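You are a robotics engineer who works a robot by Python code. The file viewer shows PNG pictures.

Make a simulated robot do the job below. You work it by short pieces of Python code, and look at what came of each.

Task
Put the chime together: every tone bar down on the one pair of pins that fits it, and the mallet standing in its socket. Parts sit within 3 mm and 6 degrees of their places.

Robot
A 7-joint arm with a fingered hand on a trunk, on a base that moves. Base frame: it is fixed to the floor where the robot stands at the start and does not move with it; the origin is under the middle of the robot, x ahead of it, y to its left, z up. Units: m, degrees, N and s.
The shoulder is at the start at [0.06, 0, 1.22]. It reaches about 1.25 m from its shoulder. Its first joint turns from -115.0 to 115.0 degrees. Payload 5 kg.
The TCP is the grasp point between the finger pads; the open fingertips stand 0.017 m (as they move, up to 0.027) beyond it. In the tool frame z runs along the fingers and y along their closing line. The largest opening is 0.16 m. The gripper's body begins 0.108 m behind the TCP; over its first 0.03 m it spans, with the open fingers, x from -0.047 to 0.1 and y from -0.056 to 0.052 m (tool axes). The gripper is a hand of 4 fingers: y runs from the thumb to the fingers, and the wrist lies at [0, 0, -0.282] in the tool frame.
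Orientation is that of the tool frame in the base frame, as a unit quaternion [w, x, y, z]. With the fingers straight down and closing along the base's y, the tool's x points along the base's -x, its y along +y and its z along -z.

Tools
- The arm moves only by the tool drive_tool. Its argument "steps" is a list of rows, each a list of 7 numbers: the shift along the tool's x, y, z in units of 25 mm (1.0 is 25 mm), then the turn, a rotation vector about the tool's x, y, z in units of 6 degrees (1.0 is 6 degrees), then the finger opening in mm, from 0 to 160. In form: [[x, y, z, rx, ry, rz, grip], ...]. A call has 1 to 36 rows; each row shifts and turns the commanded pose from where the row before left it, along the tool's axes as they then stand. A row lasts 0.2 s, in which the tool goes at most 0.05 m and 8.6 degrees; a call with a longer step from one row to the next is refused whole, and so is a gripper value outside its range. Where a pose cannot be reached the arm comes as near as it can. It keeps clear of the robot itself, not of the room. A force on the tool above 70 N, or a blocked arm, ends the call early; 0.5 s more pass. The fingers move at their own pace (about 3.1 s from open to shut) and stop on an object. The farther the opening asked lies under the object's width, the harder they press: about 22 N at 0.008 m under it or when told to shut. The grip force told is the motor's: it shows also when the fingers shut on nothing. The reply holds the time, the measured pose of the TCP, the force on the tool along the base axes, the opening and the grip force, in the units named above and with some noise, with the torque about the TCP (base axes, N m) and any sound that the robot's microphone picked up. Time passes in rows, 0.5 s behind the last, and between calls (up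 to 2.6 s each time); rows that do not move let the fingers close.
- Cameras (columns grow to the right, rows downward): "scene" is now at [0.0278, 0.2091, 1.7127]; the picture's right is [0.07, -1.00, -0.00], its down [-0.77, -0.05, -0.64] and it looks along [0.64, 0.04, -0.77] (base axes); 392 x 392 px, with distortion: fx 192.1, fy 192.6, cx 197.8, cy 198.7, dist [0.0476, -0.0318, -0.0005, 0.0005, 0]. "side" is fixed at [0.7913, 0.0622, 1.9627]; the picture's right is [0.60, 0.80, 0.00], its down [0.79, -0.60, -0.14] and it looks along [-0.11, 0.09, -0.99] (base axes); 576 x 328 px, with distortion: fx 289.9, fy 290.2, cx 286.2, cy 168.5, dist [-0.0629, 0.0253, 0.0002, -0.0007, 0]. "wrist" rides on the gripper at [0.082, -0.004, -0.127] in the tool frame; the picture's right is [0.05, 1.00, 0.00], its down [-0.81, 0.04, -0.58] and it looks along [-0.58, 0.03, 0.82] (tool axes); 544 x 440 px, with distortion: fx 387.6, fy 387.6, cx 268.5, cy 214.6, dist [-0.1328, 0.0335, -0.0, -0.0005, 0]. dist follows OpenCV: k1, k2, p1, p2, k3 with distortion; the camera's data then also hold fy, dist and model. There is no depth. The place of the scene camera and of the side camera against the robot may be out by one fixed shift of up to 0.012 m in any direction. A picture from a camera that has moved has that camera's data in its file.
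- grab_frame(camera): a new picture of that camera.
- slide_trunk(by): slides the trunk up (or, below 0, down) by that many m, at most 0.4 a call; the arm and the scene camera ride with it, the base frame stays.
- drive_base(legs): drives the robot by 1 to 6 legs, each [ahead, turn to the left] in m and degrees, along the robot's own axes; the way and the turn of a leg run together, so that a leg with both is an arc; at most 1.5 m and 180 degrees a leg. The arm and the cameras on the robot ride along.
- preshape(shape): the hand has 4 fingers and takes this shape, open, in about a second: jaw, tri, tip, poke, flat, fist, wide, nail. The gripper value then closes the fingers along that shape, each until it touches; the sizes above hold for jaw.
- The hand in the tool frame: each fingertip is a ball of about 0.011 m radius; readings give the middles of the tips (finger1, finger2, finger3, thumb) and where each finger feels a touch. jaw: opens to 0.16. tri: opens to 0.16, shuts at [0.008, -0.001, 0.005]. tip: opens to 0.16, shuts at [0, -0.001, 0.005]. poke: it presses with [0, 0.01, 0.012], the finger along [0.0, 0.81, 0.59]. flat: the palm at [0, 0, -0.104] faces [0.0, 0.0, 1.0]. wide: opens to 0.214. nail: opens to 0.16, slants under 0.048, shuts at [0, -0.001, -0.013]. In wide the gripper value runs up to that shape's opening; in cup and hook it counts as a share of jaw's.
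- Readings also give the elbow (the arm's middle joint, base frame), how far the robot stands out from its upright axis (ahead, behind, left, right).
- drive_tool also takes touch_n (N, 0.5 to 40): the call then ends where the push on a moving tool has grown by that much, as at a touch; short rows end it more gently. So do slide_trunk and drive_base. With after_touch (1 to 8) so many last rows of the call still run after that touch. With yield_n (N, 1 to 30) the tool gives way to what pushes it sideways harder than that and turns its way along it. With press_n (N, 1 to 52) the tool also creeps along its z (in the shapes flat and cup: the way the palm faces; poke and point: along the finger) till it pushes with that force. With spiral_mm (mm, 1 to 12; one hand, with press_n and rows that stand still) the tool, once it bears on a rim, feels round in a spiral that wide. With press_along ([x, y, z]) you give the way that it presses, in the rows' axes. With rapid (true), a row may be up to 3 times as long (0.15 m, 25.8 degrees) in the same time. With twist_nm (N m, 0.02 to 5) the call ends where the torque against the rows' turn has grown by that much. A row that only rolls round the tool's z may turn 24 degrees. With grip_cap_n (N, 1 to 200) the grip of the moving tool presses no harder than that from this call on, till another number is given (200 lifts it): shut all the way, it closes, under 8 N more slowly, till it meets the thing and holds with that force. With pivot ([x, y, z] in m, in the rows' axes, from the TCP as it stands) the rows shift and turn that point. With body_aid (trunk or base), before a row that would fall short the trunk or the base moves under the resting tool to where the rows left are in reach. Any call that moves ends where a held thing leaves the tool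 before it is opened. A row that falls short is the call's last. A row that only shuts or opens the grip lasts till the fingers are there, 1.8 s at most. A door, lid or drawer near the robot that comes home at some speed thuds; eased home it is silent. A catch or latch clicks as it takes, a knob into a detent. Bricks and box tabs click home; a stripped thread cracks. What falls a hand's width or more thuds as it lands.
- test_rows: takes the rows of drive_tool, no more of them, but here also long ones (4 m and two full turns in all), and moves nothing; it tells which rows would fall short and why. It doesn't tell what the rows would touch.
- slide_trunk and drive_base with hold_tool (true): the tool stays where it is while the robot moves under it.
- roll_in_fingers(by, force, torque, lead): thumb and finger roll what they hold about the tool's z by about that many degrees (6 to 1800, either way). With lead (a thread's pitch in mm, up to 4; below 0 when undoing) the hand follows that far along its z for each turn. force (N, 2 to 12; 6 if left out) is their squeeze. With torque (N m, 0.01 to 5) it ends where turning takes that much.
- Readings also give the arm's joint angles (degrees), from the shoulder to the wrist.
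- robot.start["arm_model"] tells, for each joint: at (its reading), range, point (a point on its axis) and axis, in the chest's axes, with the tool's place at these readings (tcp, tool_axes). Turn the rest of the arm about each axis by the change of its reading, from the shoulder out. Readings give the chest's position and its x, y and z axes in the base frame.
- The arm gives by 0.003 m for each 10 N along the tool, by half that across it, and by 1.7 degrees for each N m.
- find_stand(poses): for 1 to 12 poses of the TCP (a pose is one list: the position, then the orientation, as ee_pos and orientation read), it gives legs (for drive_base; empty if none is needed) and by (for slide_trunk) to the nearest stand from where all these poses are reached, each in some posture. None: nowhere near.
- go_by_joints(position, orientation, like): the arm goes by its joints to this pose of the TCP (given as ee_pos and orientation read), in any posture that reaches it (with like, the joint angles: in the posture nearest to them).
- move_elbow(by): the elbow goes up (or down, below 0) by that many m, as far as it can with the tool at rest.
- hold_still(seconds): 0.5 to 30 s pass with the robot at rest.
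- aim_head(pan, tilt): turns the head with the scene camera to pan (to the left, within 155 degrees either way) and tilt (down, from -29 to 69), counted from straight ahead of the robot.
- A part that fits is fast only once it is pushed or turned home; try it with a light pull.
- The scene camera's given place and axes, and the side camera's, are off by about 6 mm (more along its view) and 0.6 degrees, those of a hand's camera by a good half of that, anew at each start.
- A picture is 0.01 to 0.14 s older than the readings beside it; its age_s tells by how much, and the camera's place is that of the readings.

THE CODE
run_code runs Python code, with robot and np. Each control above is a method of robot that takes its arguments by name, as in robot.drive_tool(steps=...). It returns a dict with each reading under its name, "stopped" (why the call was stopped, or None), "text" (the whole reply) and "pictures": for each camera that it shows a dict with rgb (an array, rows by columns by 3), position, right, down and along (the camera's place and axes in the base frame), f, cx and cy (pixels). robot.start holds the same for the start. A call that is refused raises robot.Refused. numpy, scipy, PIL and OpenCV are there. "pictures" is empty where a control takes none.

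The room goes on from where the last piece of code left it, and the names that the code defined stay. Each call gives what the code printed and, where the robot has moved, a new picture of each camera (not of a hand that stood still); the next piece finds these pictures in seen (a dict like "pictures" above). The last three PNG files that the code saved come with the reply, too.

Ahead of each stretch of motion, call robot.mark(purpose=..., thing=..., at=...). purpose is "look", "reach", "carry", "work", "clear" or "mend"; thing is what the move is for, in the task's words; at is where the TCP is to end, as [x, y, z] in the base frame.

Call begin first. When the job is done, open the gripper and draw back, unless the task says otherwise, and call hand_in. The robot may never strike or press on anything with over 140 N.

Request:
begin()

```text
The code runs in /workdir/runs/start0.
time_s: 0.0
ee_pos: [0.5646, -0.2986, 1.1725]
orientation: [0.001, 0.0, 1.0, 0.0]
contact_force: [-0.1, 1.1, 1.4]
moment: [0.02, 0.01, -0.01]
finger_gap: 0.16
gripper_force: 0.2
shape: jaw
fingertips: [[0.0303, 0.0901, 0.0068], [0.0002, 0.0893, 0.0073], [-0.0301, 0.0905, 0.0069], [0.0002, -0.0919, 0.0037]]
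joint angles: [45.8, 17.5, 18.1, 108.7, -6.5, 54.8, -114.8]
elbow: [0.2002, -0.1254, 1.6842]
trunk travel left (down, up): [-0.575, 0.415]
robot x, y, heading: [0.0007, -0.0013, -0.0]
stands out: [0.63, 0.31, 0.35, 0.406]
chest position: [-0.0001, 0.0005, 1.2202]
chest axes: [[1.0, 0.0, -0.0001], [0.0, 1.0, 0.0], [0.0001, 0.0, 1.0]]
head pan, tilt: [3.9, 50.4]
at 0 s; pictures: scene, wrist, side
```

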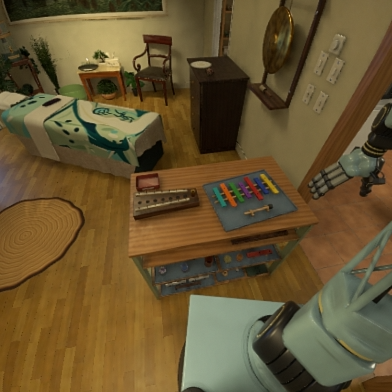

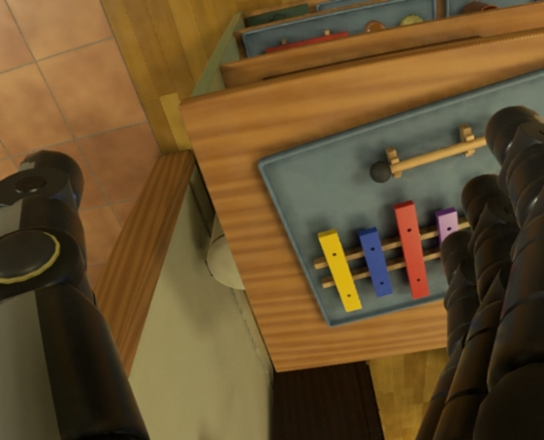

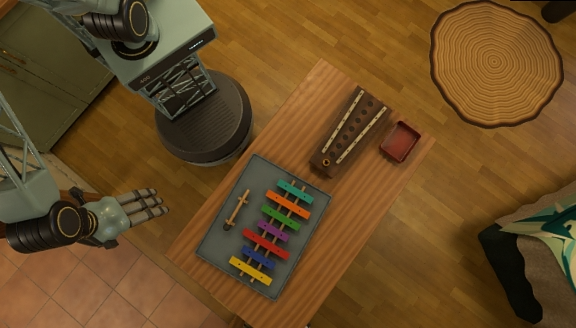

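```python
import cv2, pickle
from PIL import Image
S=robot.start
print(S.keys())
for k,v in S.items():
    if k not in('pictures','text'): print(k,v)
for c,p in S['pictures'].items():
    print(c,{k:v for k,v in p.items() if k!='rgb'})
def crop(p,box,s,name):
    im=Image.fromarray(p['rgb'] if isinstance(p,dict) else p).crop(box)
    im=im.resize((int(im.width*s),int(im.height*s)),Image.BICUBIC); im.save(name)
crop(S['pictures']['side'],(170,50,450,320),4,'a.png')
crop(S['pictures']['scene'],(115,145,325,265),6,'b.png')
crop(S['pictures']['wrist'],(240,60,544,340),3.5,'c.png')
```

```text
dict_keys(['stopped', 'text', 'time_s', 'ee_pos', 'orientation', 'contact_force', 'moment', 'finger_gap', 'gripper_force', 'shape', 'fingertips', 'joint angles', 'elbow', 'trunk travel left (down, up)', 'robot x, y, heading', 'stands out', 'chest position', 'chest axes', 'head pan, tilt', 'pictures', 'arm_model'])
stopped None
time_s 0.0
ee_pos [0.5646, -0.2986, 1.1725]
orientation [0.001, 0.0, 1.0, 0.0]
contact_force [-0.1, 1.1, 1.4]
moment [0.02, 0.01, -0.01]
finger_gap 0.16
gripper_force 0.2
shape jaw
fingertips [[0.0303, 0.0901, 0.0068], [0.0002, 0.0893, 0.0073], [-0.0301, 0.0905, 0.0069], [0.0002, -0.0919, 0.0037]]
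joint angles [45.8, 17.5, 18.1, 108.7, -6.5, 54.8, -114.8]
elbow [0.2002, -0.1254, 1.6842]
trunk travel left (down, up) [-0.575, 0.415]
robot x, y, heading [0.0007, -0.0013, -0.0]
stands out [0.63, 0.31, 0.35, 0.406]
chest position [-0.0001, 0.0005, 1.2202]
chest axes [[1.0, 0.0, -0.0001], [0.0, 1.0, 0.0], [0.0001, 0.0, 1.0]]
head pan, tilt [3.9, 50.4]
arm_model {'at': [45.8, 17.48, 18.08, 108.65, -6.47, 54.84, -114.77], 'range': [[-112.0, 112.0], [-18.0, 155.0], [-147.0, 147.0], [2.0, 147.0], [-164.0, 164.0], [-115.0, 115.0], [-172.0, 172.0]], 'point': [[0.0599, 0.0001, -0.0999], [0.0599, 0.0001, 0.0001], [0.0913, -0.0322, 0.1429], [0.2014, -0.1261, 0.4639], [0.3313, -0.1914, 0.4141], [0.564, -0.2985, 0.2338], [0.5641, -0.2985, 0.1638]], 'axis': [[0.0001, 0.0, -1.0], [0.7169, 0.6972, 0.0], [0.2093, -0.2153, 0.9539], [0.4751, 0.875, 0.0932], [0.7428, -0.342, -0.5755], [0.4189, 0.908, 0.0011], [0.0007, 0.0009, -1.0]], 'slides': [False, False, False, False, False, False, False], 'tcp': [0.5642, -0.2983, -0.0479], 'tool_axes': [[-1.0, 0.0, -0.0007], [0.0, 1.0, 0.0009], [0.0007, 0.0009, -1.0]]}
scene {'position': array([0.0278, 0.2091, 1.7127]), 'right': array([ 6.790e-02, -9.977e-01, -1.000e-04]), 'down': array([-0.769 , -0.0523, -0.6371]), 'along': array([ 0.6356,  0.0433, -0.7708]), 'f': 192.1, 'cx': 197.8, 'cy': 198.7, 'fy': 192.6, 'dist': array([ 0.0476, -0.0318, -0.0005,  0.0005,  0.    ]), 'model': 'radial', 'age_s': 0.081}
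wrist {'position': array([ 0.4829, -0.3019,  1.3001]), 'right': array([-0.0519,  0.9987,  0.001 ]), 'down': array([0.815 , 0.0417, 0.5779]), 'along': array([ 0.5771,  0.0307, -0.8161]), 'f': 387.6, 'cx': 268.5, 'cy': 214.6, 'fy': 387.6, 'dist': array([-0.1328,  0.0335, -0.    , -0.0005,  0.    ]), 'model': 'radial', 'age_s': 0.094}
side {'position': array([0.7913, 0.0622, 1.9627]), 'right': array([0.6026, 0.798 , 0.    ]), 'down': array([ 0.7898, -0.5964, -0.1435]), 'along': array([-0.1145,  0.0865, -0.9896]), 'f': 289.9, 'cx': 286.2, 'cy': 168.5, 'fy': 290.2, 'dist': array([-0.0629,  0.0253,  0.0002, -0.0007,  0.    ]), 'model': 'radial', 'age_s': 0.103}
at 0 s; pictures: a.png, b.png, c.png
```

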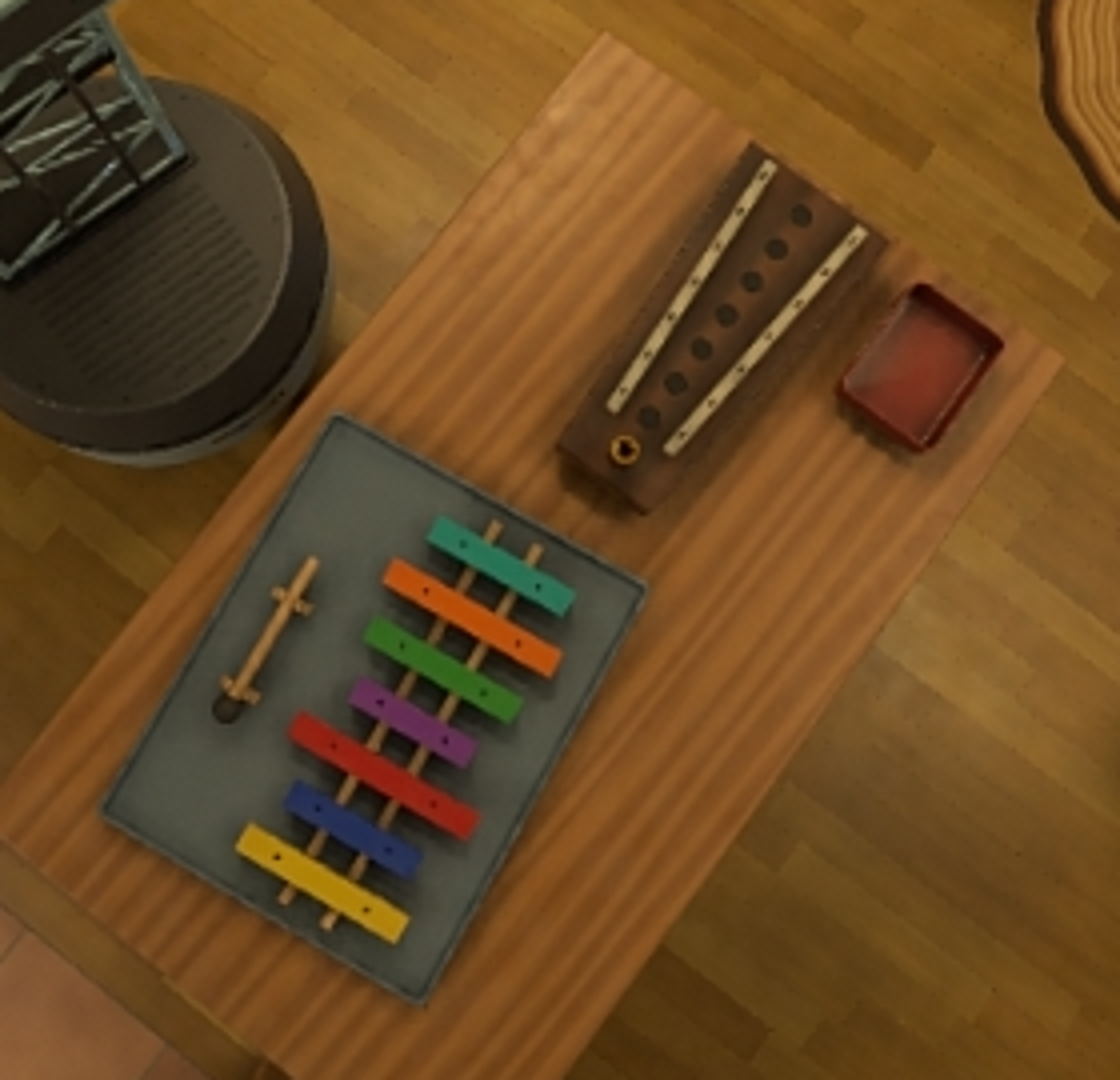

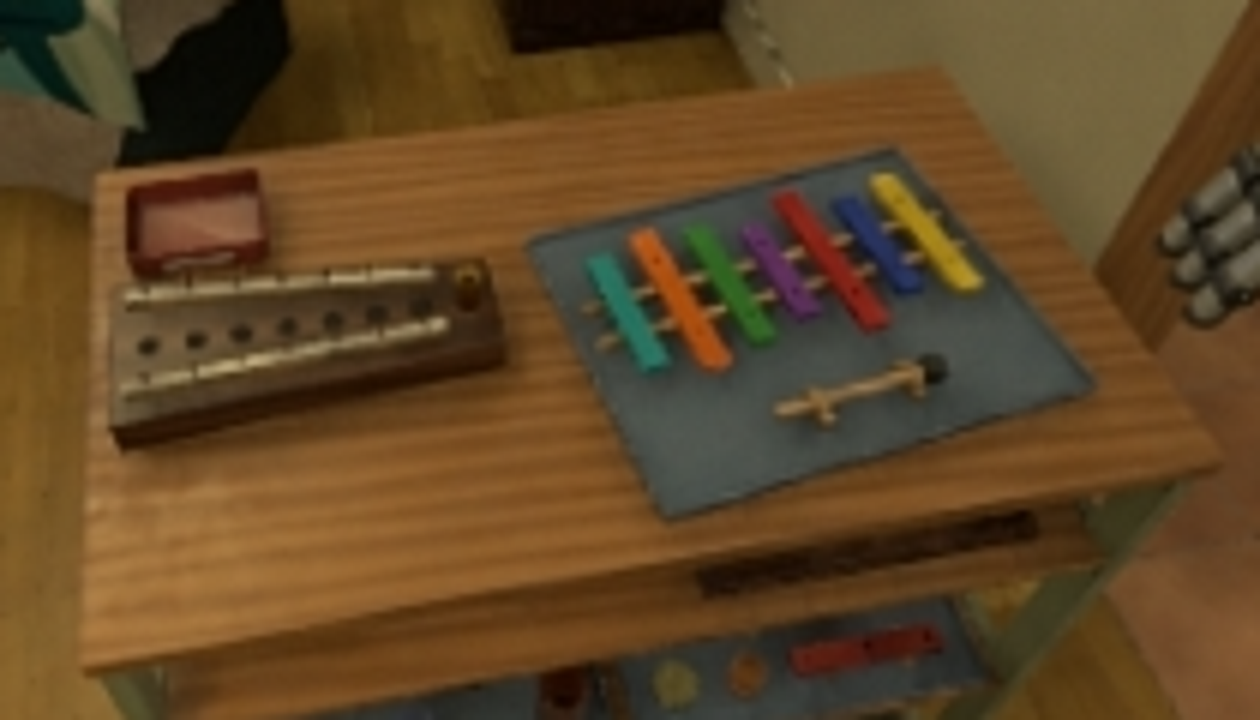

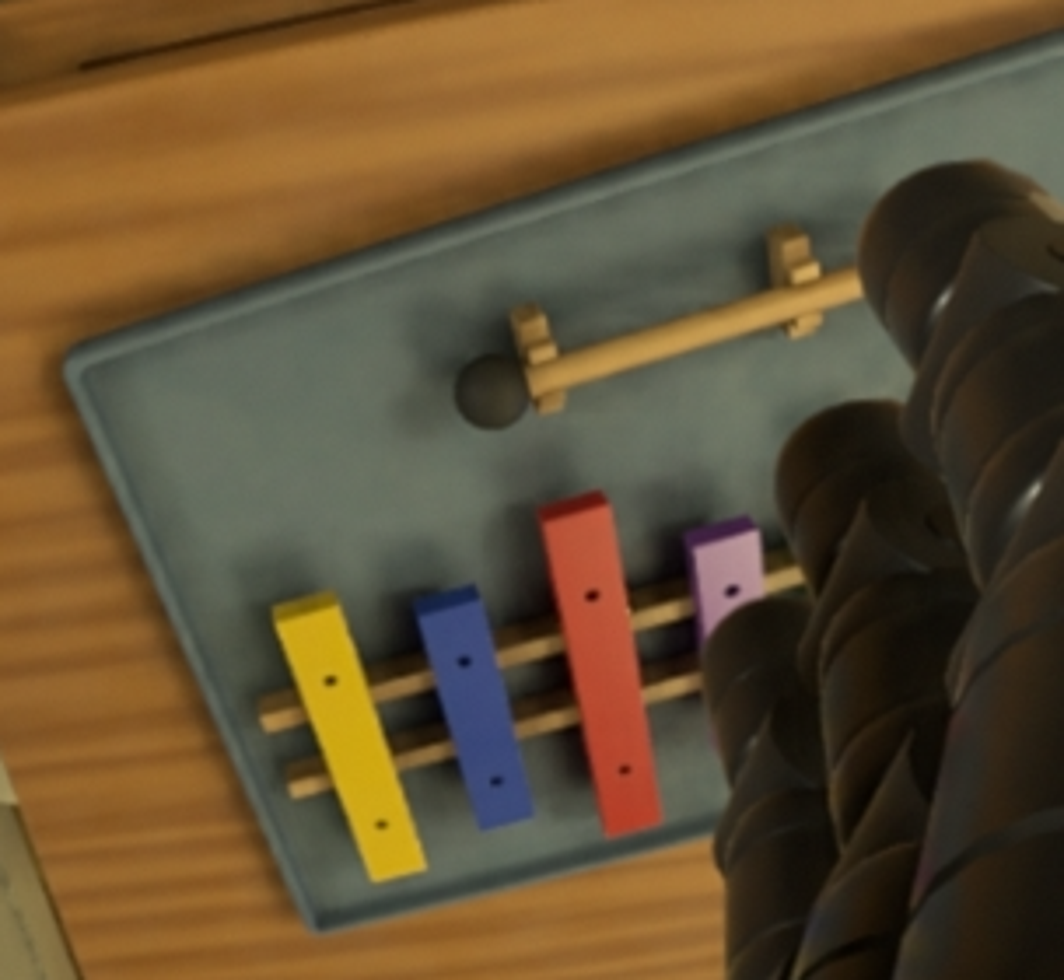

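```python
from scipy.spatial.transform import Rotation as Rot
from scipy.optimize import least_squares
np.set_printoptions(precision=4,suppress=True,linewidth=160)
def grab(cam,n=8):
    ps=[]
    for i in range(n):
        r=robot.grab_frame(camera=cam)
        ps.append(r['pictures'][cam] if 'pictures' in r else r)
    p=dict(ps[-1]); p['f32']=np.mean([q['rgb'].astype(np.float32) for q in ps],0)
    p['rgb']=np.clip(p['f32']+.5,0,255).astype(np.uint8)
    for k in('position','right','down','along'): p[k]=np.mean([q[k] for q in ps],0)
    p['spread']=np.std([q['position'] for q in ps],0)
    return p
def Kmat(p): return np.array([[p['f'],0,p['cx']],[0,p.get('fy',p['f']),p['cy']],[0,0,1.]])
def Rc(p):
    M=np.array([p['right'],p['down'],p['along']]).T
    U,_,V=np.linalg.svd(M); return U@V
def ray(p,uv):
    uv=np.array(uv,float).reshape(-1,1,2)
    n=cv2.undistortPointsIter(uv,Kmat(p),np.array(p['dist'],float),None,None,(3,50,1e-10)).reshape(-1,2)
    d=np.c_[n,np.ones(len(n))]@Rc(p).T
    return d/np.linalg.norm(d,axis=1)[:,None]
def proj(p,X):
    X=np.array(X,float).reshape(-1,3)
    Xc=(X-p['position'])@Rc(p)
    return cv2.projectPoints(Xc,np.zeros(3),np.zeros(3),Kmat(p),np.array(p['dist'],float))[0].reshape(-1,2)
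def onz(p,uv,z):
    d=ray(p,uv); t=(z-p['position'][2])/d[:,2]
    return p['position']+d*t[:,None]
def tri(obs):
    A=np.zeros((3,3));b=np.zeros(3)
    for p,uv in obs:
        d=ray(p,uv)[0]; M=np.eye(3)-np.outer(d,d); A+=M; b+=M@p['position']
    X=np.linalg.solve(A,b)
    return X,[np.round(proj(p,X)[0]-uv,2) for p,uv in obs]
side0=grab('side',12); scene0=grab('scene',12); wr0=grab('wrist',12)
print(side0['spread'],scene0['spread'],wr0['spread'])
def crop(p,box,s,name,pts=None,gam=1.0):
    a=p['rgb'] if isinstance(p,dict) else p
    a=(255*(a/255.)**gam).astype(np.uint8)
    x0,y0,x1,y1=box
    a=a[y0:y1,x0:x1]
    a=cv2.resize(a,None,fx=s,fy=s,interpolation=cv2.INTER_CUBIC)
    if pts is not None:
        for u,v in np.array(pts).reshape(-1,2):
            q=(int(round((u-x0+.5)*s-.5)),int(round((v-y0+.5)*s-.5)))
            cv2.drawMarker(a,q,(0,255,255),cv2.MARKER_CROSS,9,1)
    Image.fromarray(a).save(name)
def unc(box,s,xy):
    xy=np.array(xy,float); return (xy+.5)/s-.5+np.array(box[:2])
crop(side0,(300,78,400,185),10,'a.png',gam=.7)
crop(side0,(215,170,325,295),9,'b.png',gam=.8)
crop(scene0,(128,180,208,225),14,'c.png',gam=.7)
```

```text
[0. 0. 0.] [0. 0. 0.] [0. 0. 0.]
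at 0 s; pictures: a.png, b.png, c.png
```

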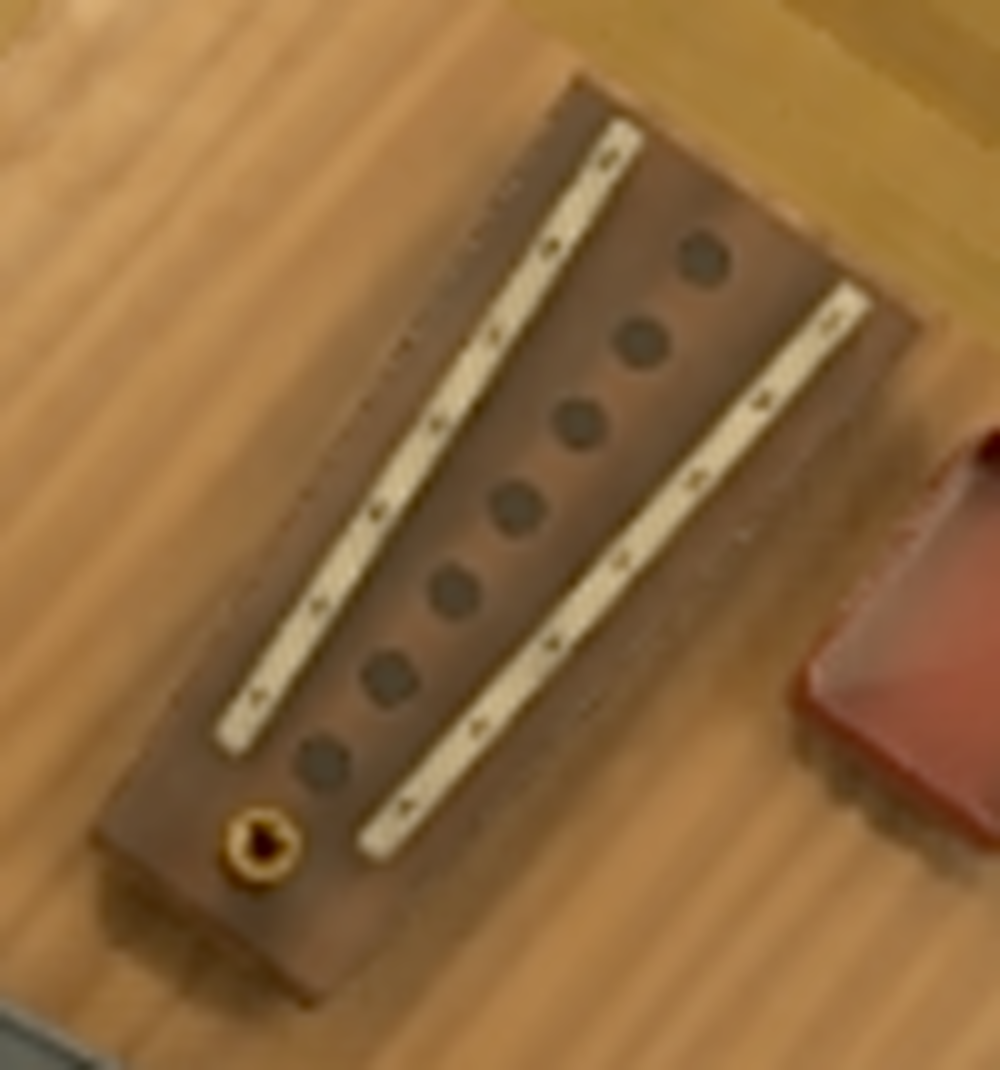

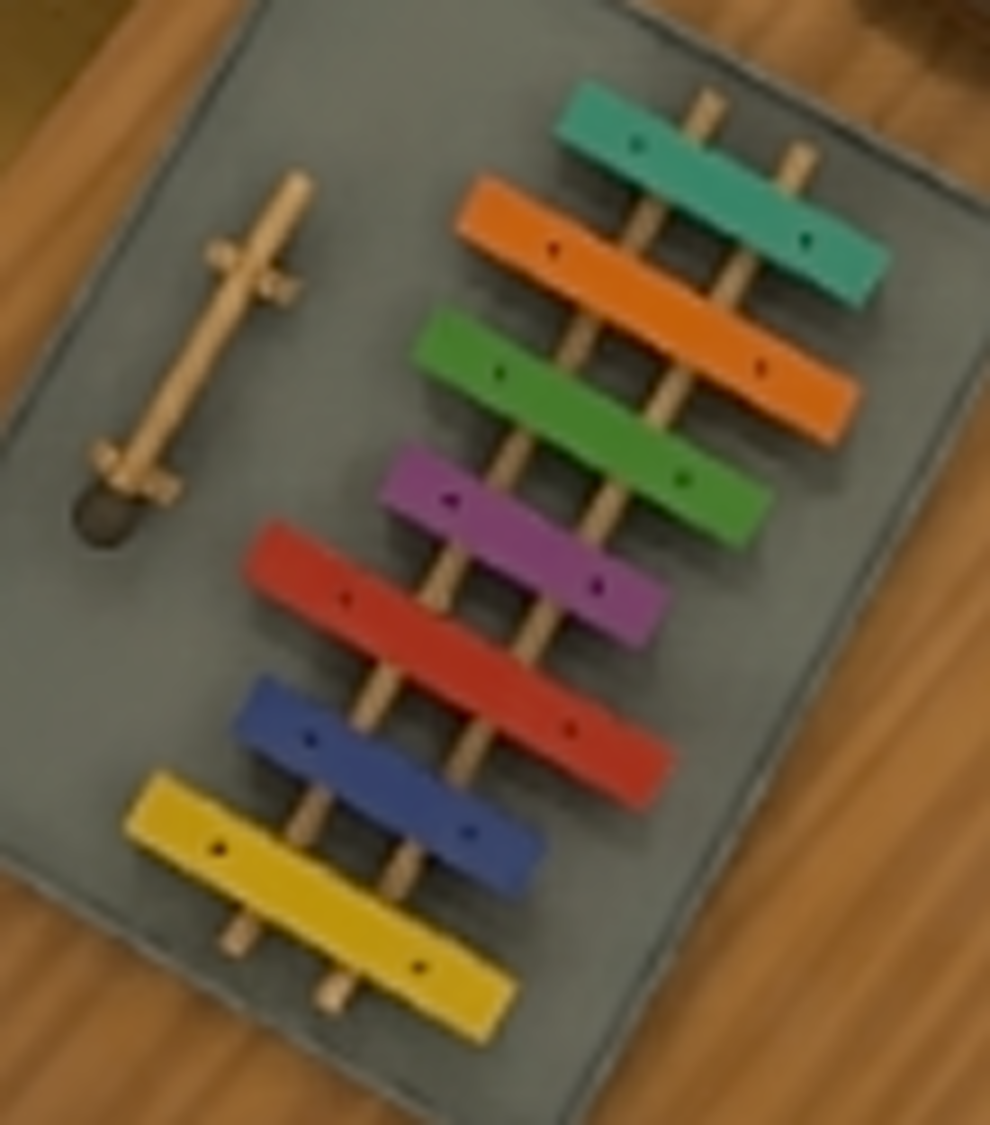

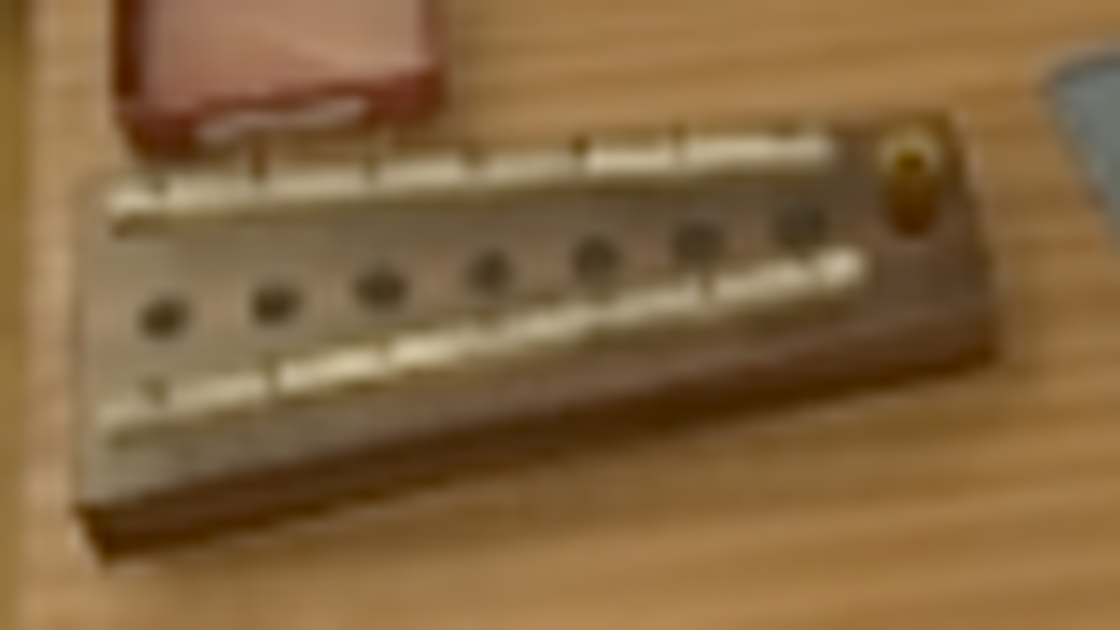

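```python
def darkspot(p,uv,r=2.0,ch=None):
    a=p['f32'].sum(2) if ch is None else p['f32'][...,ch]
    u,v=uv; R=int(np.ceil(r))+1
    for it in range(3):
        ui,vi=int(round(u)),int(round(v))
        w=a[vi-R:vi+R+1,ui-R:ui+R+1]; yy,xx=np.mgrid[vi-R:vi+R+1,ui-R:ui+R+1]
        d=np.hypot(xx-u,yy-v); bg=np.median(w[(d>r*.8)&(d<r+.7)])
        m=np.clip(bg-w,0,None)*(d<=r); m=np.clip(m-.2*m.max(),0,None)
        u,v=(m*xx).sum()/m.sum(),(m*yy).sum()/m.sum()
    return np.array([u,v])
B=(215,170,325,295)
hs={'teal':[(638,145),(807,241)],'orange':[(553,249),(761,368)],'green':[(500,372),(683,479)],'purple':[(451,499),(597,586)],'red':[(345,598),(571,729)],'blue':[(311,738),(469,832)],'yellow':[(220,848),(420,967)]}
hside={k:[darkspot(side0,unc(B,9,q),1.6) for q in v] for k,v in hs.items()}
W=(240,60)
hw={'yellow':[(330,680),(381,824)],'blue':[(464,661),(496,781)],'red':[(592,595),(625,770)],'purple':[(732,591)]}
hw={k:[darkspot(wr0,unc(W,3.5,q),3) for q in v] for k,v in hw.items()}
for k in hw:
    for i,q in enumerate(hw[k]):
        print(k,i,*tri([(side0,hside[k][i]),(wr0,q)]))
A=(300,78,400,185); C=(128,180,208,225)
sh=[(704,259),(641,342),(579,425),(517,509),(454,593),(389,679),(324,765)]
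sc=[(165,318),(276,303),(382,288),(490,273),(595,257),(698,242),(800,227)]
for a,b in zip(sh,sc): print('soundhole',*tri([(side0,unc(A,10,a)),(scene0,unc(C,14,b))]))
print('socket',*tri([(side0,unc(A,10,(262,843))),(scene0,unc(C,14,(910,158)))]))
# table corners
for a,b in [((607,33),(84,668)),((1063,355),(97,176))]:
    print('table',*tri([(side0,unc((170,50),4,a)),(scene0,unc((115,145),6,b))]))
for a,b in [((335,415),(668,517)),((647,583),(527,243)),((422,1002),(892,148)),((103,815),(1096,385))]:
    print('tray',*tri([(side0,unc((170,50),4,a)),(scene0,unc((115,145),6,b))]))
print('ball',*tri([(side0,unc(B,9,(105,516))),(wr0,unc(W,3.5,(492,391)))]))
print('ball',*tri([(side0,unc(B,9,(105,516))),(scene0,unc((115,145),6,(932,370)))]))
print('end',*tri([(side0,unc(B,9,(301,176))),(scene0,unc((115,145),6,(777,411)))]))
```

```text
yellow 0 [ 0.8406 -0.1897  0.8847] [array([ 0.01, -0.03]), array([-0.07,  0.04])]
yellow 1 [ 0.9266 -0.1528  0.8826] [array([ 0.03, -0.07]), array([-0.15,  0.08])]
blue 0 [ 0.8288 -0.1353  0.8833] [array([-0.06,  0.17]), array([ 0.38, -0.23])]
blue 1 [ 0.8968 -0.1063  0.8829] [array([-0.04,  0.12]), array([ 0.24, -0.14])]
red 0 [ 0.7925 -0.0912  0.8838] [array([-0.04,  0.19]), array([ 0.42, -0.27])]
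red 1 [ 0.8885 -0.0494  0.8825] [array([-0.03,  0.13]), array([ 0.26, -0.16])]
purple 0 [ 0.787  -0.0337  0.884 ] [array([-0.05,  0.3 ]), array([ 0.67, -0.45])]
soundhole [0.6596 0.5715 0.8897] [array([ 0.08, -0.06]), array([0.07, 0.02])]
soundhole [0.6708 0.5307 0.8886] [array([ 0.11, -0.08]), array([0.09, 0.03])]
soundhole [0.682  0.491  0.8872] [array([ 0.21, -0.15]), array([0.17, 0.06])]
soundhole [0.6935 0.4506 0.8861] [array([ 0.15, -0.11]), array([0.12, 0.04])]
soundhole [0.7047 0.4103 0.8858] [array([ 0.17, -0.11]), array([0.13, 0.04])]
soundhole [0.7159 0.37   0.8849] [array([ 0.27, -0.18]), array([0.21, 0.06])]
soundhole [0.7271 0.3298 0.8842] [array([ 0.33, -0.21]), array([0.25, 0.07])]
socket [0.7381 0.2855 0.917 ] [array([ 0.34, -0.2 ]), array([0.25, 0.07])]
table [0.3776 0.559  0.8411] [array([-0.03,  0.03]), array([-0.04, -0.01])]
table [0.9263 0.7122 0.8419] [array([-0.46,  0.32]), array([-0.32, -0.13])]
tray [0.5378 0.0963 0.8484] [array([ 0.77, -0.37]), array([0.65, 0.14])]
tray [0.8501 0.2358 0.8495] [array([ 0.16, -0.09]), array([0.11, 0.03])]
tray [ 1.0311 -0.1657  0.8403] [array([ 0.97, -0.49]), array([0.63, 0.05])]
tray [ 0.7141 -0.307   0.8378] [array([ 1.  , -0.38]), array([0.78, 0.05])]
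ball [ 0.7064 -0.1504  0.8805] [array([-0.02,  0.08]), array([ 0.2 , -0.14])]
ball [ 0.7055 -0.1506  0.8577] [array([ 1.03, -0.43]), array([0.79, 0.09])]
end [ 0.6412 -0.0012  0.8679] [array([ 0.89, -0.4 ]), array([0.7 , 0.12])]
at 0 s; pictures: none, as the robot has not moved
```

```python
zb=0.8833
cs={'teal':[(588,78),(553,131),(860,311),(891,255)],'orange':[(484,172),(452,227),(834,447),(864,389)],'green':[(442,305),(411,358),(742,550),(774,494)],'purple':[(408,442),(376,495),(642,651),(673,596)],'red':[(273,516),(242,571),(647,811),(679,755)],'blue':[(262,673),(231,728),(517,900),(548,843)],'yellow':[(156,770),(123,826),(486,1046),(519,988)]}
bars={}
for k in hs:
    H=onz(side0,hside[k],zb); c=onz(side0,unc(B,9,cs[k]),zb)
    d=H[1]-H[0]
    bars[k]=dict(c=H.mean(0),s=np.linalg.norm(d),h=np.degrees(np.arctan2(d[1],d[0])),L=(np.linalg.norm(c[0]-c[3])+np.linalg.norm(c[1]-c[2]))/2,W=(np.linalg.norm(c[0]-c[1])+np.linalg.norm(c[3]-c[2]))/2)
    print(k,bars[k],c.mean(0))
pn=[((609,158),(832,322)),((552,245),(763,401)),((494,335),(696,481)),((437,424),(622,561)),((377,512),(553,643)),((319,606),(478,725)),((258,695),(407,805))]
for a,b in pn:
    P=onz(side0,[unc(A,10,a),unc(A,10,b)],0.90); d=P[1]-P[0]
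    print(P.mean(0),np.linalg.norm(d),np.degrees(np.arctan2(d[1],d[0])))
print(onz(side0,unc(A,10,(262,843)),.915))
print(onz(side0,unc(B,9,[(712,95),(235,945),(803,150),(332,1003)]),.873))
crop(wr0,(305,190,445,325),8,'a.png',gam=.8)
crop(side0,(0,150,190,290),5,'b.png',gam=.7)
crop(scene0,(295,90,392,210),8,'c.png',gam=.7)
```

```text
teal {'c': array([0.7527, 0.1309, 0.8833]), 's': np.float64(0.08009116844076661), 'h': np.float64(22.99685922573809), 'L': np.float64(0.14594402681103286), 'W': np.float64(0.026389473294752427)} [0.7533 0.1311 0.8833]
orange {'c': array([0.7749, 0.0808, 0.8833]), 's': np.float64(0.09797224139122525), 'h': np.float64(23.408959941204767), 'L': np.float64(0.1803544253350023), 'W': np.float64(0.02638297803042744)} [0.7748 0.0813 0.8833]
green {'c': array([0.7963, 0.0307, 0.8833]), 's': np.float64(0.08648879166513827), 'h': np.float64(23.388446571213116), 'L': np.float64(0.15609698109133585), 'W': np.float64(0.025495869631215105)} [0.7968 0.0308 0.8833]
purple {'c': array([ 0.8177, -0.0196,  0.8833]), 's': np.float64(0.06855868082309045), 'h': np.float64(23.134906344160235), 'L': np.float64(0.12481865250451255), 'W': np.float64(0.025078827310715594)} [ 0.8188 -0.0199  0.8833]
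red {'c': array([ 0.8401, -0.0699,  0.8833]), 's': np.float64(0.10478123139192343), 'h': np.float64(23.493160564312582), 'L': np.float64(0.1902939672951332), 'W': np.float64(0.025383633956186757)} [ 0.8403 -0.0689  0.8833]
blue {'c': array([ 0.8625, -0.1203,  0.8833]), 's': np.float64(0.07398606079433248), 'h': np.float64(23.05242373685522), 'L': np.float64(0.1339475337772356), 'W': np.float64(0.025241762468194567)} [ 0.8623 -0.1204  0.8833]
yellow {'c': array([ 0.8837, -0.1715,  0.8833]), 's': np.float64(0.09363164718235815), 'h': np.float64(23.397649346863023), 'L': np.float64(0.16965660660665854), 'W': np.float64(0.025795899674558094)} [ 0.884  -0.1708  0.8833]
[0.6586 0.5763 0.9   ] 0.10669790465655715 14.763842323162898
[0.6698 0.5351 0.9   ] 0.10055713573276577 14.779705324338645
[0.6816 0.4941 0.9   ] 0.09493674905307514 15.604046309923696
[0.6924 0.4527 0.9   ] 0.08721074511308072 15.072657726730027
[0.7035 0.4121 0.9   ] 0.08266714297679667 15.093761143649445
[0.7149 0.3706 0.9   ] 0.07442266671488673 15.107764304035891
[0.7253 0.3305 0.9   ] 0.0690510946320603 15.65774630563056
[[0.7379 0.2844 0.915 ]]
[[ 0.7175  0.1533  0.873 ]
 [ 0.8763 -0.2094  0.873 ]
 [ 0.7589  0.1697  0.873 ]
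 [ 0.9181 -0.1914  0.873 ]]
at 0 s; pictures: a.png, b.png, c.png
```

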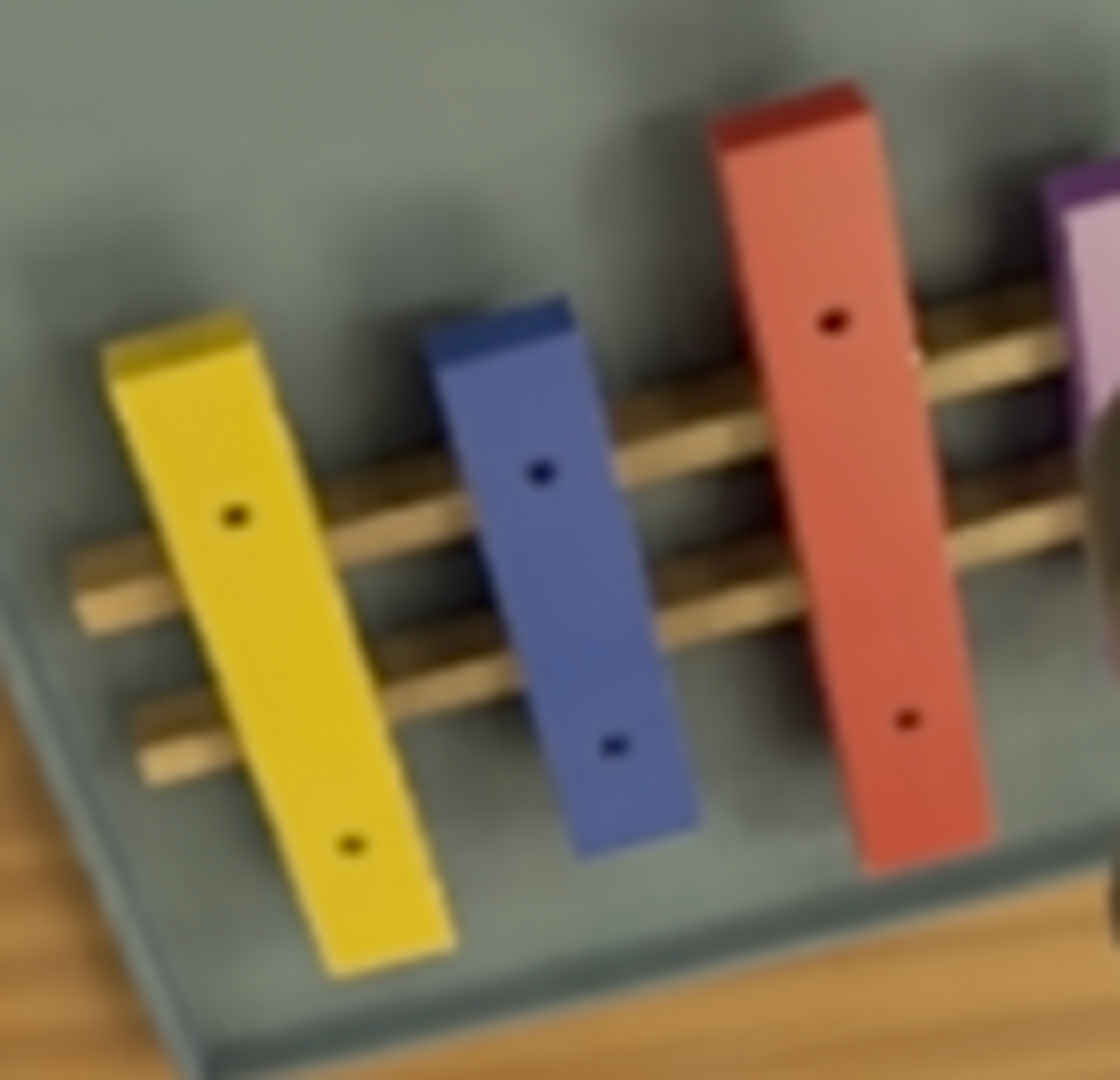

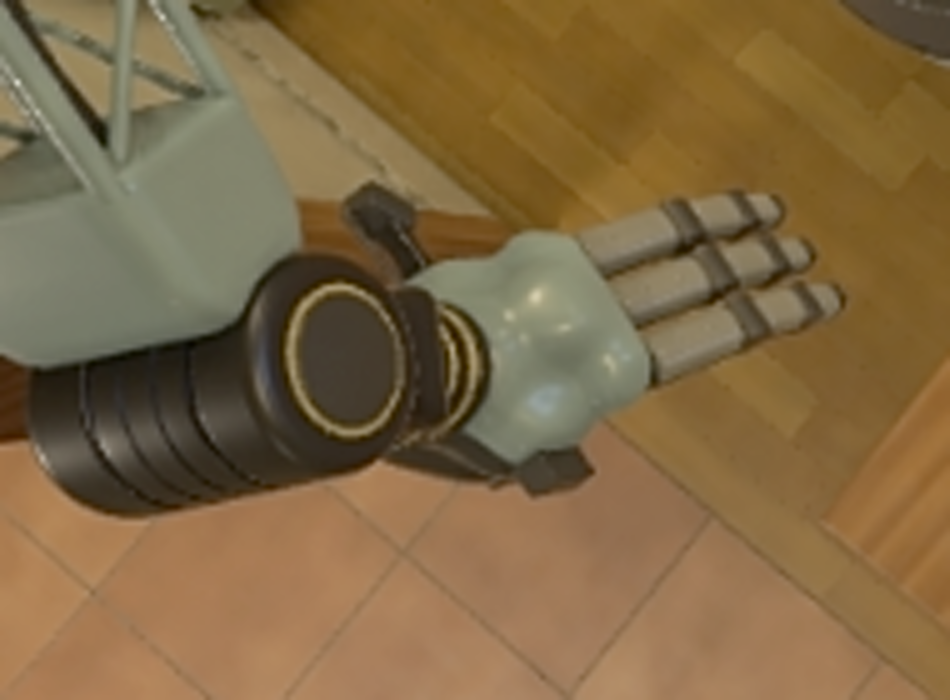

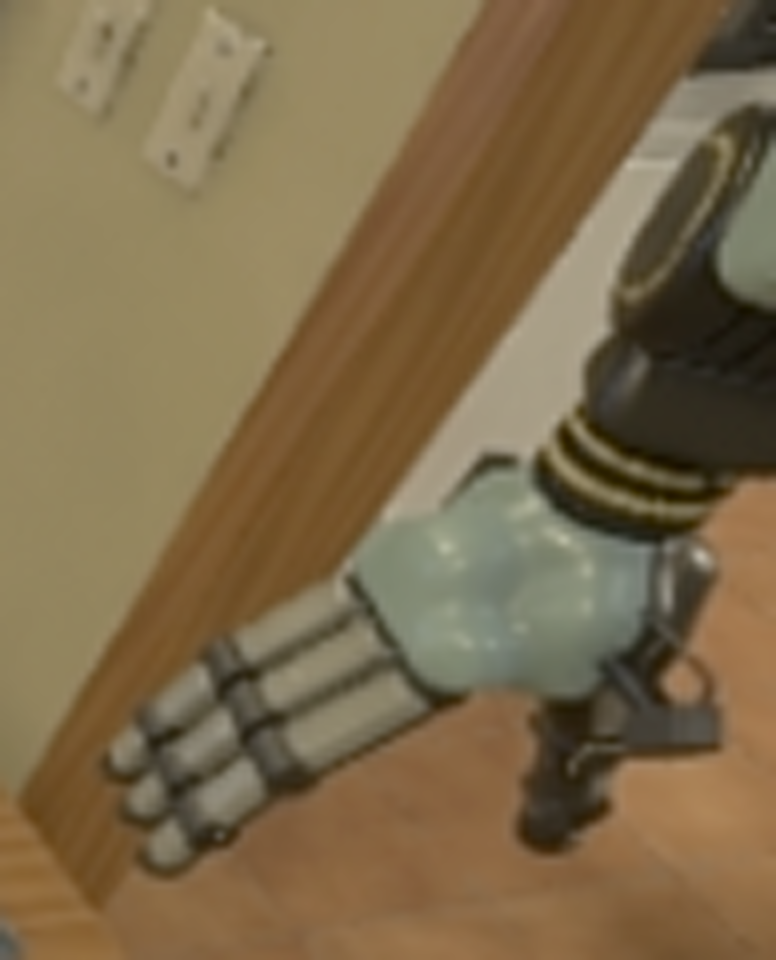

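```python
from scipy.spatial.transform import Slerp
def q2R(q): return Rot.from_quat([q[1],q[2],q[3],q[0]])
def R2q(R): q=R.as_quat(); return [q[3],q[0],q[1],q[2]]
def down(h):
    # fingers straight down; tool -x has heading h (deg)
    return Rot.from_euler('z',h,degrees=True)*Rot.from_matrix(np.diag([-1.,1,-1]))
class St: pass
st=St(); st.p=np.array(S['ee_pos']); st.R=q2R(S['orientation']); st.g=160; st.last=S
LOG=[]
def mkrows(P,Rs,G,p=None,R=None):
    p=st.p.copy() if p is None else p; R=st.R if R is None else R; rows=[]
    for pi,Ri,g in zip(P,Rs,G):
        d=R.inv().apply(pi-p)/.025; w=np.degrees((R.inv()*Ri).as_rotvec())/6
        rows.append([float(x) for x in (*d,*w,g)]); p,R=pi,Ri
    return rows
def ease(t): return .35*t+.65*(3*t*t-2*t**3)
def plan(p1,R1=None,g=None,ctrl=(),v=.04,w=7.5,nmin=2,rwin=(0,1),gwin=None,p0=None,R0=None):
    p0=st.p if p0 is None else p0; R0=st.R if R0 is None else R0
    R1=R0 if R1 is None else R1; g=st.g if g is None else g
    C=np.array([p0,*ctrl,p1],float); n=len(C)-1
    from math import comb
    u=np.linspace(0,1,400); Bz=sum(comb(n,i)*(u**i*(1-u)**(n-i))[:,None]*C[i] for i in range(n+1))
    s=np.r_[0,np.cumsum(np.linalg.norm(np.diff(Bz,axis=0),axis=1))]+u*1e-9
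    rv=(R0.inv()*R1).as_rotvec()
    for N in range(nmin,80):
        t=np.arange(0,N+1)/N; e=ease(t)
        P=np.array([np.interp(e*s[-1],s,Bz[:,i]) for i in range(3)]).T
        er=ease(np.clip((t-rwin[0])/(rwin[1]-rwin[0]),0,1))
        if np.linalg.norm(np.diff(P,axis=0),axis=1).max()<=v and np.degrees(np.linalg.norm(rv))*np.diff(er).max()<=w: break
    Rs=[R0*Rot.from_rotvec(rv*x) for x in er[1:]]
    G=[g if (gwin is None or x>gwin) else st.g for x in t[1:]]
    return list(P[1:]),Rs,G
def show(r):
    R=q2R(r['orientation'])
    print('t',r['time_s'],'pos',r['ee_pos'],'dpos mm',np.round((np.array(r['ee_pos'])-st.p)*1e3,1),'drot',np.round(np.degrees((R*st.R.inv()).as_rotvec()),2),'F',r['contact_force'],'M',r['moment'],'gap',r['finger_gap'],'gf',r['gripper_force'],'stop',r['stopped'])
def run(pl,pad=0,**kw):
    P,Rs,G=[list(x) for x in pl]
    P+= [P[-1]]*pad; Rs+=[Rs[-1]]*pad; G+=[G[-1]]*pad
    rows=mkrows(P,Rs,G)
    r=robot.drive_tool(steps=rows,**kw)
    st.p,st.R,st.g,st.last=np.array(P[-1]),Rs[-1],G[-1],r
    LOG.append(r); show(r)
    if r['stopped']:
        print(r['text']); st.p=np.array(r['ee_pos']); st.R=q2R(r['orientation'])
    return r
def cat(*pls): return [sum((list(p[i]) for p in pls),[]) for i in range(3)]
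def test(pl): 
    r=robot.test_rows(steps=mkrows(*pl)); print(r['text'] if isinstance(r,dict) else r)
hb=23.3
tgt=np.r_[bars['red']['c'][:2],0.975]
pl=plan(tgt,down(hb),34,ctrl=[[.76,-.13,1.13]])
test(pl); print(len(pl[0]))
robot.mark(purpose='reach',thing='red tone bar',at=[float(x) for x in bars['red']['c']])
r=robot.preshape(shape='tip'); print(r['text'])
r=run(pl); print(r['text'])
```

```text
every row is in reach
fingertips at the last pose, as now bent (base frame): [[0.776, 0.001, 0.968], [0.804, 0.013, 0.968], [0.831, 0.025, 0.968], [0.876, -0.154, 0.97]]
14
time_s: 0.9
ee_pos: [0.5646, -0.2986, 1.1725]
orientation: [0.001, 0.0, 1.0, 0.0]
contact_force: [1.7, 0.2, 0.4]
moment: [0.01, 0.0, -0.02]
finger_gap: 0.16
gripper_force: 0.0
shape: tip
fingertips: [[0.0304, 0.1185, -0.0083], [0.0002, 0.0893, 0.0073], [-0.0298, 0.1176, -0.0095], [0.0003, -0.0928, 0.0038]]
joint angles: [45.8, 17.5, 18.1, 108.6, -6.5, 54.9, -114.8]
elbow: [0.2002, -0.1254, 1.6842]
trunk travel left (down, up): [-0.575, 0.415]
robot x, y, heading: [0.0007, -0.0013, -0.0]
stands out: [0.63, 0.31, 0.35, 0.407]
chest position: [-0.0001, 0.0005, 1.2202]
chest axes: [[1.0, 0.0, -0.0001], [0.0, 1.0, 0.0001], [0.0001, -0.0001, 1.0]]
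head pan, tilt: [3.9, 50.4]
t 4.2 pos [0.8386, -0.0701, 0.9729] dpos mm [-1.5 -0.2 -2.1] drot [0.27 0.41 0.02] F [-0.4, -0.1, -0.3] M [0.02, -0.01, 0.03] gap 0.0341 gf 0.0 stop None
time_s: 4.2
ee_pos: [0.8386, -0.0701, 0.9729]
orientation: [-0.003, -0.202, 0.979, 0.003]
contact_force: [-0.4, -0.1, -0.3]
moment: [0.02, -0.01, 0.03]
finger_gap: 0.0341
gripper_force: 0.0
shape: tip
fingertips: [[0.0294, 0.1235, -0.0148], [0.0001, 0.0264, 0.0065], [-0.0293, 0.1242, -0.0142], [-0.0004, -0.0297, 0.0039]]
joint angles: [18.1, 50.4, 20.9, 81.2, -20.2, 52.4, -105.0]
elbow: [0.4534, -0.1118, 1.5066]
joints allow a turn about the tool's z of: [330.0, -90.0]
trunk travel left (down, up): [-0.575, 0.415]
robot x, y, heading: [0.0007, -0.0013, -0.0]
stands out: [0.9, 0.31, 0.35, 0.35]
chest position: [-0.0001, 0.0006, 1.2202]
chest axes: [[1.0, 0.0, -0.0001], [0.0, 1.0, 0.0], [0.0001, 0.0, 1.0]]
head pan, tilt: [3.9, 50.4]
at 4 s; pictures: scene, wrist, side
```

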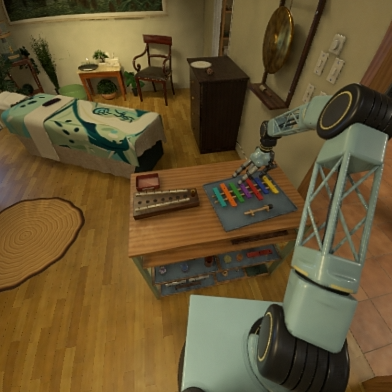

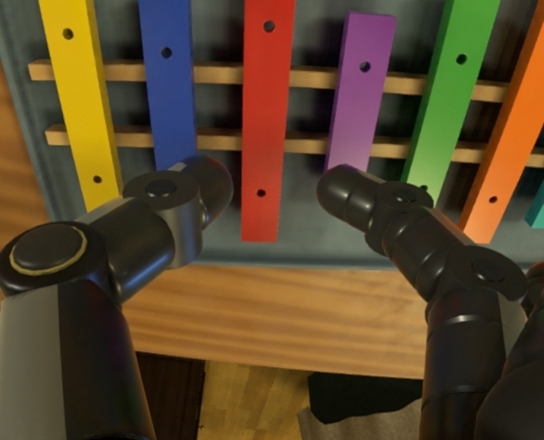

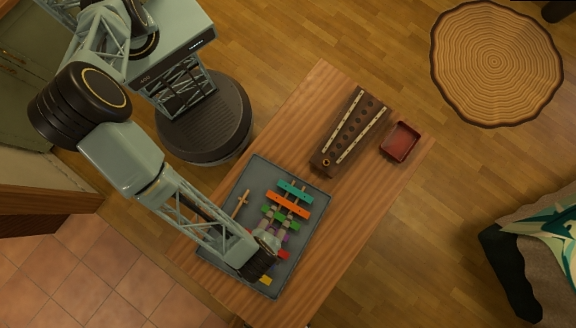

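```python
def gw(n=8):
    p=grab('wrist',n); p['tp']=np.array(st.last['ee_pos']); p['tR']=q2R(st.last['orientation']); p['tips']=np.array(st.last['fingertips']); return p
def toolcam(p):
    q=dict(p); Ri=p['tR'].inv()
    q['position']=Ri.apply(p['position']-p['tp'])
    for k in('right','down','along'): q[k]=Ri.apply(p[k])
    return q
wr1=gw()
tc=toolcam(wr1); print({k:tc[k] for k in('position','right','down','along')})
wr0['tp']=np.array(S['ee_pos']); wr0['tR']=q2R(S['orientation']); tc0=toolcam(wr0); print({k:tc0[k] for k in('position','right','down','along')})
def onx(p,uv,x):
    d=ray(p,uv); t=(x-p['position'][0])/d[:,0]; return p['position']+d*t[:,None]
print('joints',onx(tc,[(405,195),(490,266),(160,188),(48,247)],0.012))
hw1={'yellow':[(68,34),(97,180)],'blue':[(166,52)],'red':[(269,26),(261,193)],'purple':[(365,67)],'green':[(461,59)],'orange':[None,(493,199)]}
hw1={k:[None if q is None else darkspot(wr1,q,7) for q in v] for k,v in hw1.items()}
for k in hw1:
    for i,q in enumerate(hw1[k]):
        if q is None: continue
        if k in hw and i<len(hw[k]): print(k,i,'ww',*tri([(wr1,q),(wr0,hw[k][i])]))
        print(k,i,'ws',*tri([(wr1,q),(side0,hside[k][i])]))
crop(wr1,(0,0,544,330),2,'a.png',pts=proj(tc,wr1['tips'][[1,3]]),gam=.6)
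crop(wr1,(200,0,420,130),5,'b.png',gam=.7)
sc1=grab('scene'); crop(sc1,(225,120,305,200),12,'c.png',gam=.7)
```

```text
{'position': array([ 0.0812, -0.0037, -0.1299]), 'right': array([0.0509, 0.9987, 0.002 ]), 'down': array([-0.8149,  0.0426, -0.5779]), 'along': array([-0.5772,  0.0278,  0.8161])}
{'position': array([ 0.0814, -0.0033, -0.1278]), 'right': array([ 0.0519,  0.9987, -0.0011]), 'down': array([-0.8162,  0.0417, -0.5763]), 'along': array([-0.5755,  0.0307,  0.8173])}
joints [[ 0.012   0.0476 -0.0165]
 [ 0.012   0.0626 -0.0525]
 [ 0.012  -0.0371 -0.0191]
 [ 0.012  -0.0611 -0.0519]]
yellow 0 ww [ 0.844  -0.189   0.8816] [array([ 1.01, -0.62]), array([-0.26,  0.36])]
yellow 0 ws [ 0.8409 -0.1873  0.8906] [array([-1.94, -1.65]), array([ 0.33, -0.08])]
yellow 1 ww [ 0.9288 -0.1524  0.8814] [array([ 0.95, -0.9 ]), array([-0.23,  0.5 ])]
yellow 1 ws [ 0.9263 -0.1521  0.8861] [array([-0.37, -0.1 ]), array([ 0.06, -0.04])]
blue 0 ww [ 0.8314 -0.1353  0.8813] [array([ 0.85, -0.37]), array([-0.26,  0.24])]
blue 0 ws [ 0.8282 -0.1336  0.8931] [array([1. , 0.2]), array([-0.1 ,  0.11])]
red 0 ww [ 0.7952 -0.0905  0.881 ] [array([ 0.54, -0.09]), array([-0.19,  0.09])]
red 0 ws [ 0.7932 -0.0906  0.8893] [array([ 2.2 , -1.47]), array([0.03, 0.38])]
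red 1 ww [ 0.8923 -0.0482  0.8794] [array([ 0.76, -0.23]), array([-0.29,  0.19])]
red 1 ws [ 0.8885 -0.0495  0.8857] [array([ 1.41, -0.34]), array([-0.07,  0.26])]
purple 0 ww [ 0.7902 -0.0323  0.8807] [array([-0.08, -0.01]), array([ 0.03, -0.01])]
purple 0 ws [ 0.788  -0.0333  0.8853] [array([ 2.4 , -2.44]), array([0.18, 0.47])]
green 0 ws [0.7582 0.0135 0.8829] [array([ 1.8 , -2.47]), array([0.26, 0.35])]
orange 1 ws [0.8212 0.1    0.8833] [array([ 1.7 , -1.33]), array([0.15, 0.37])]
at 4 s; pictures: a.png, b.png, c.png
```

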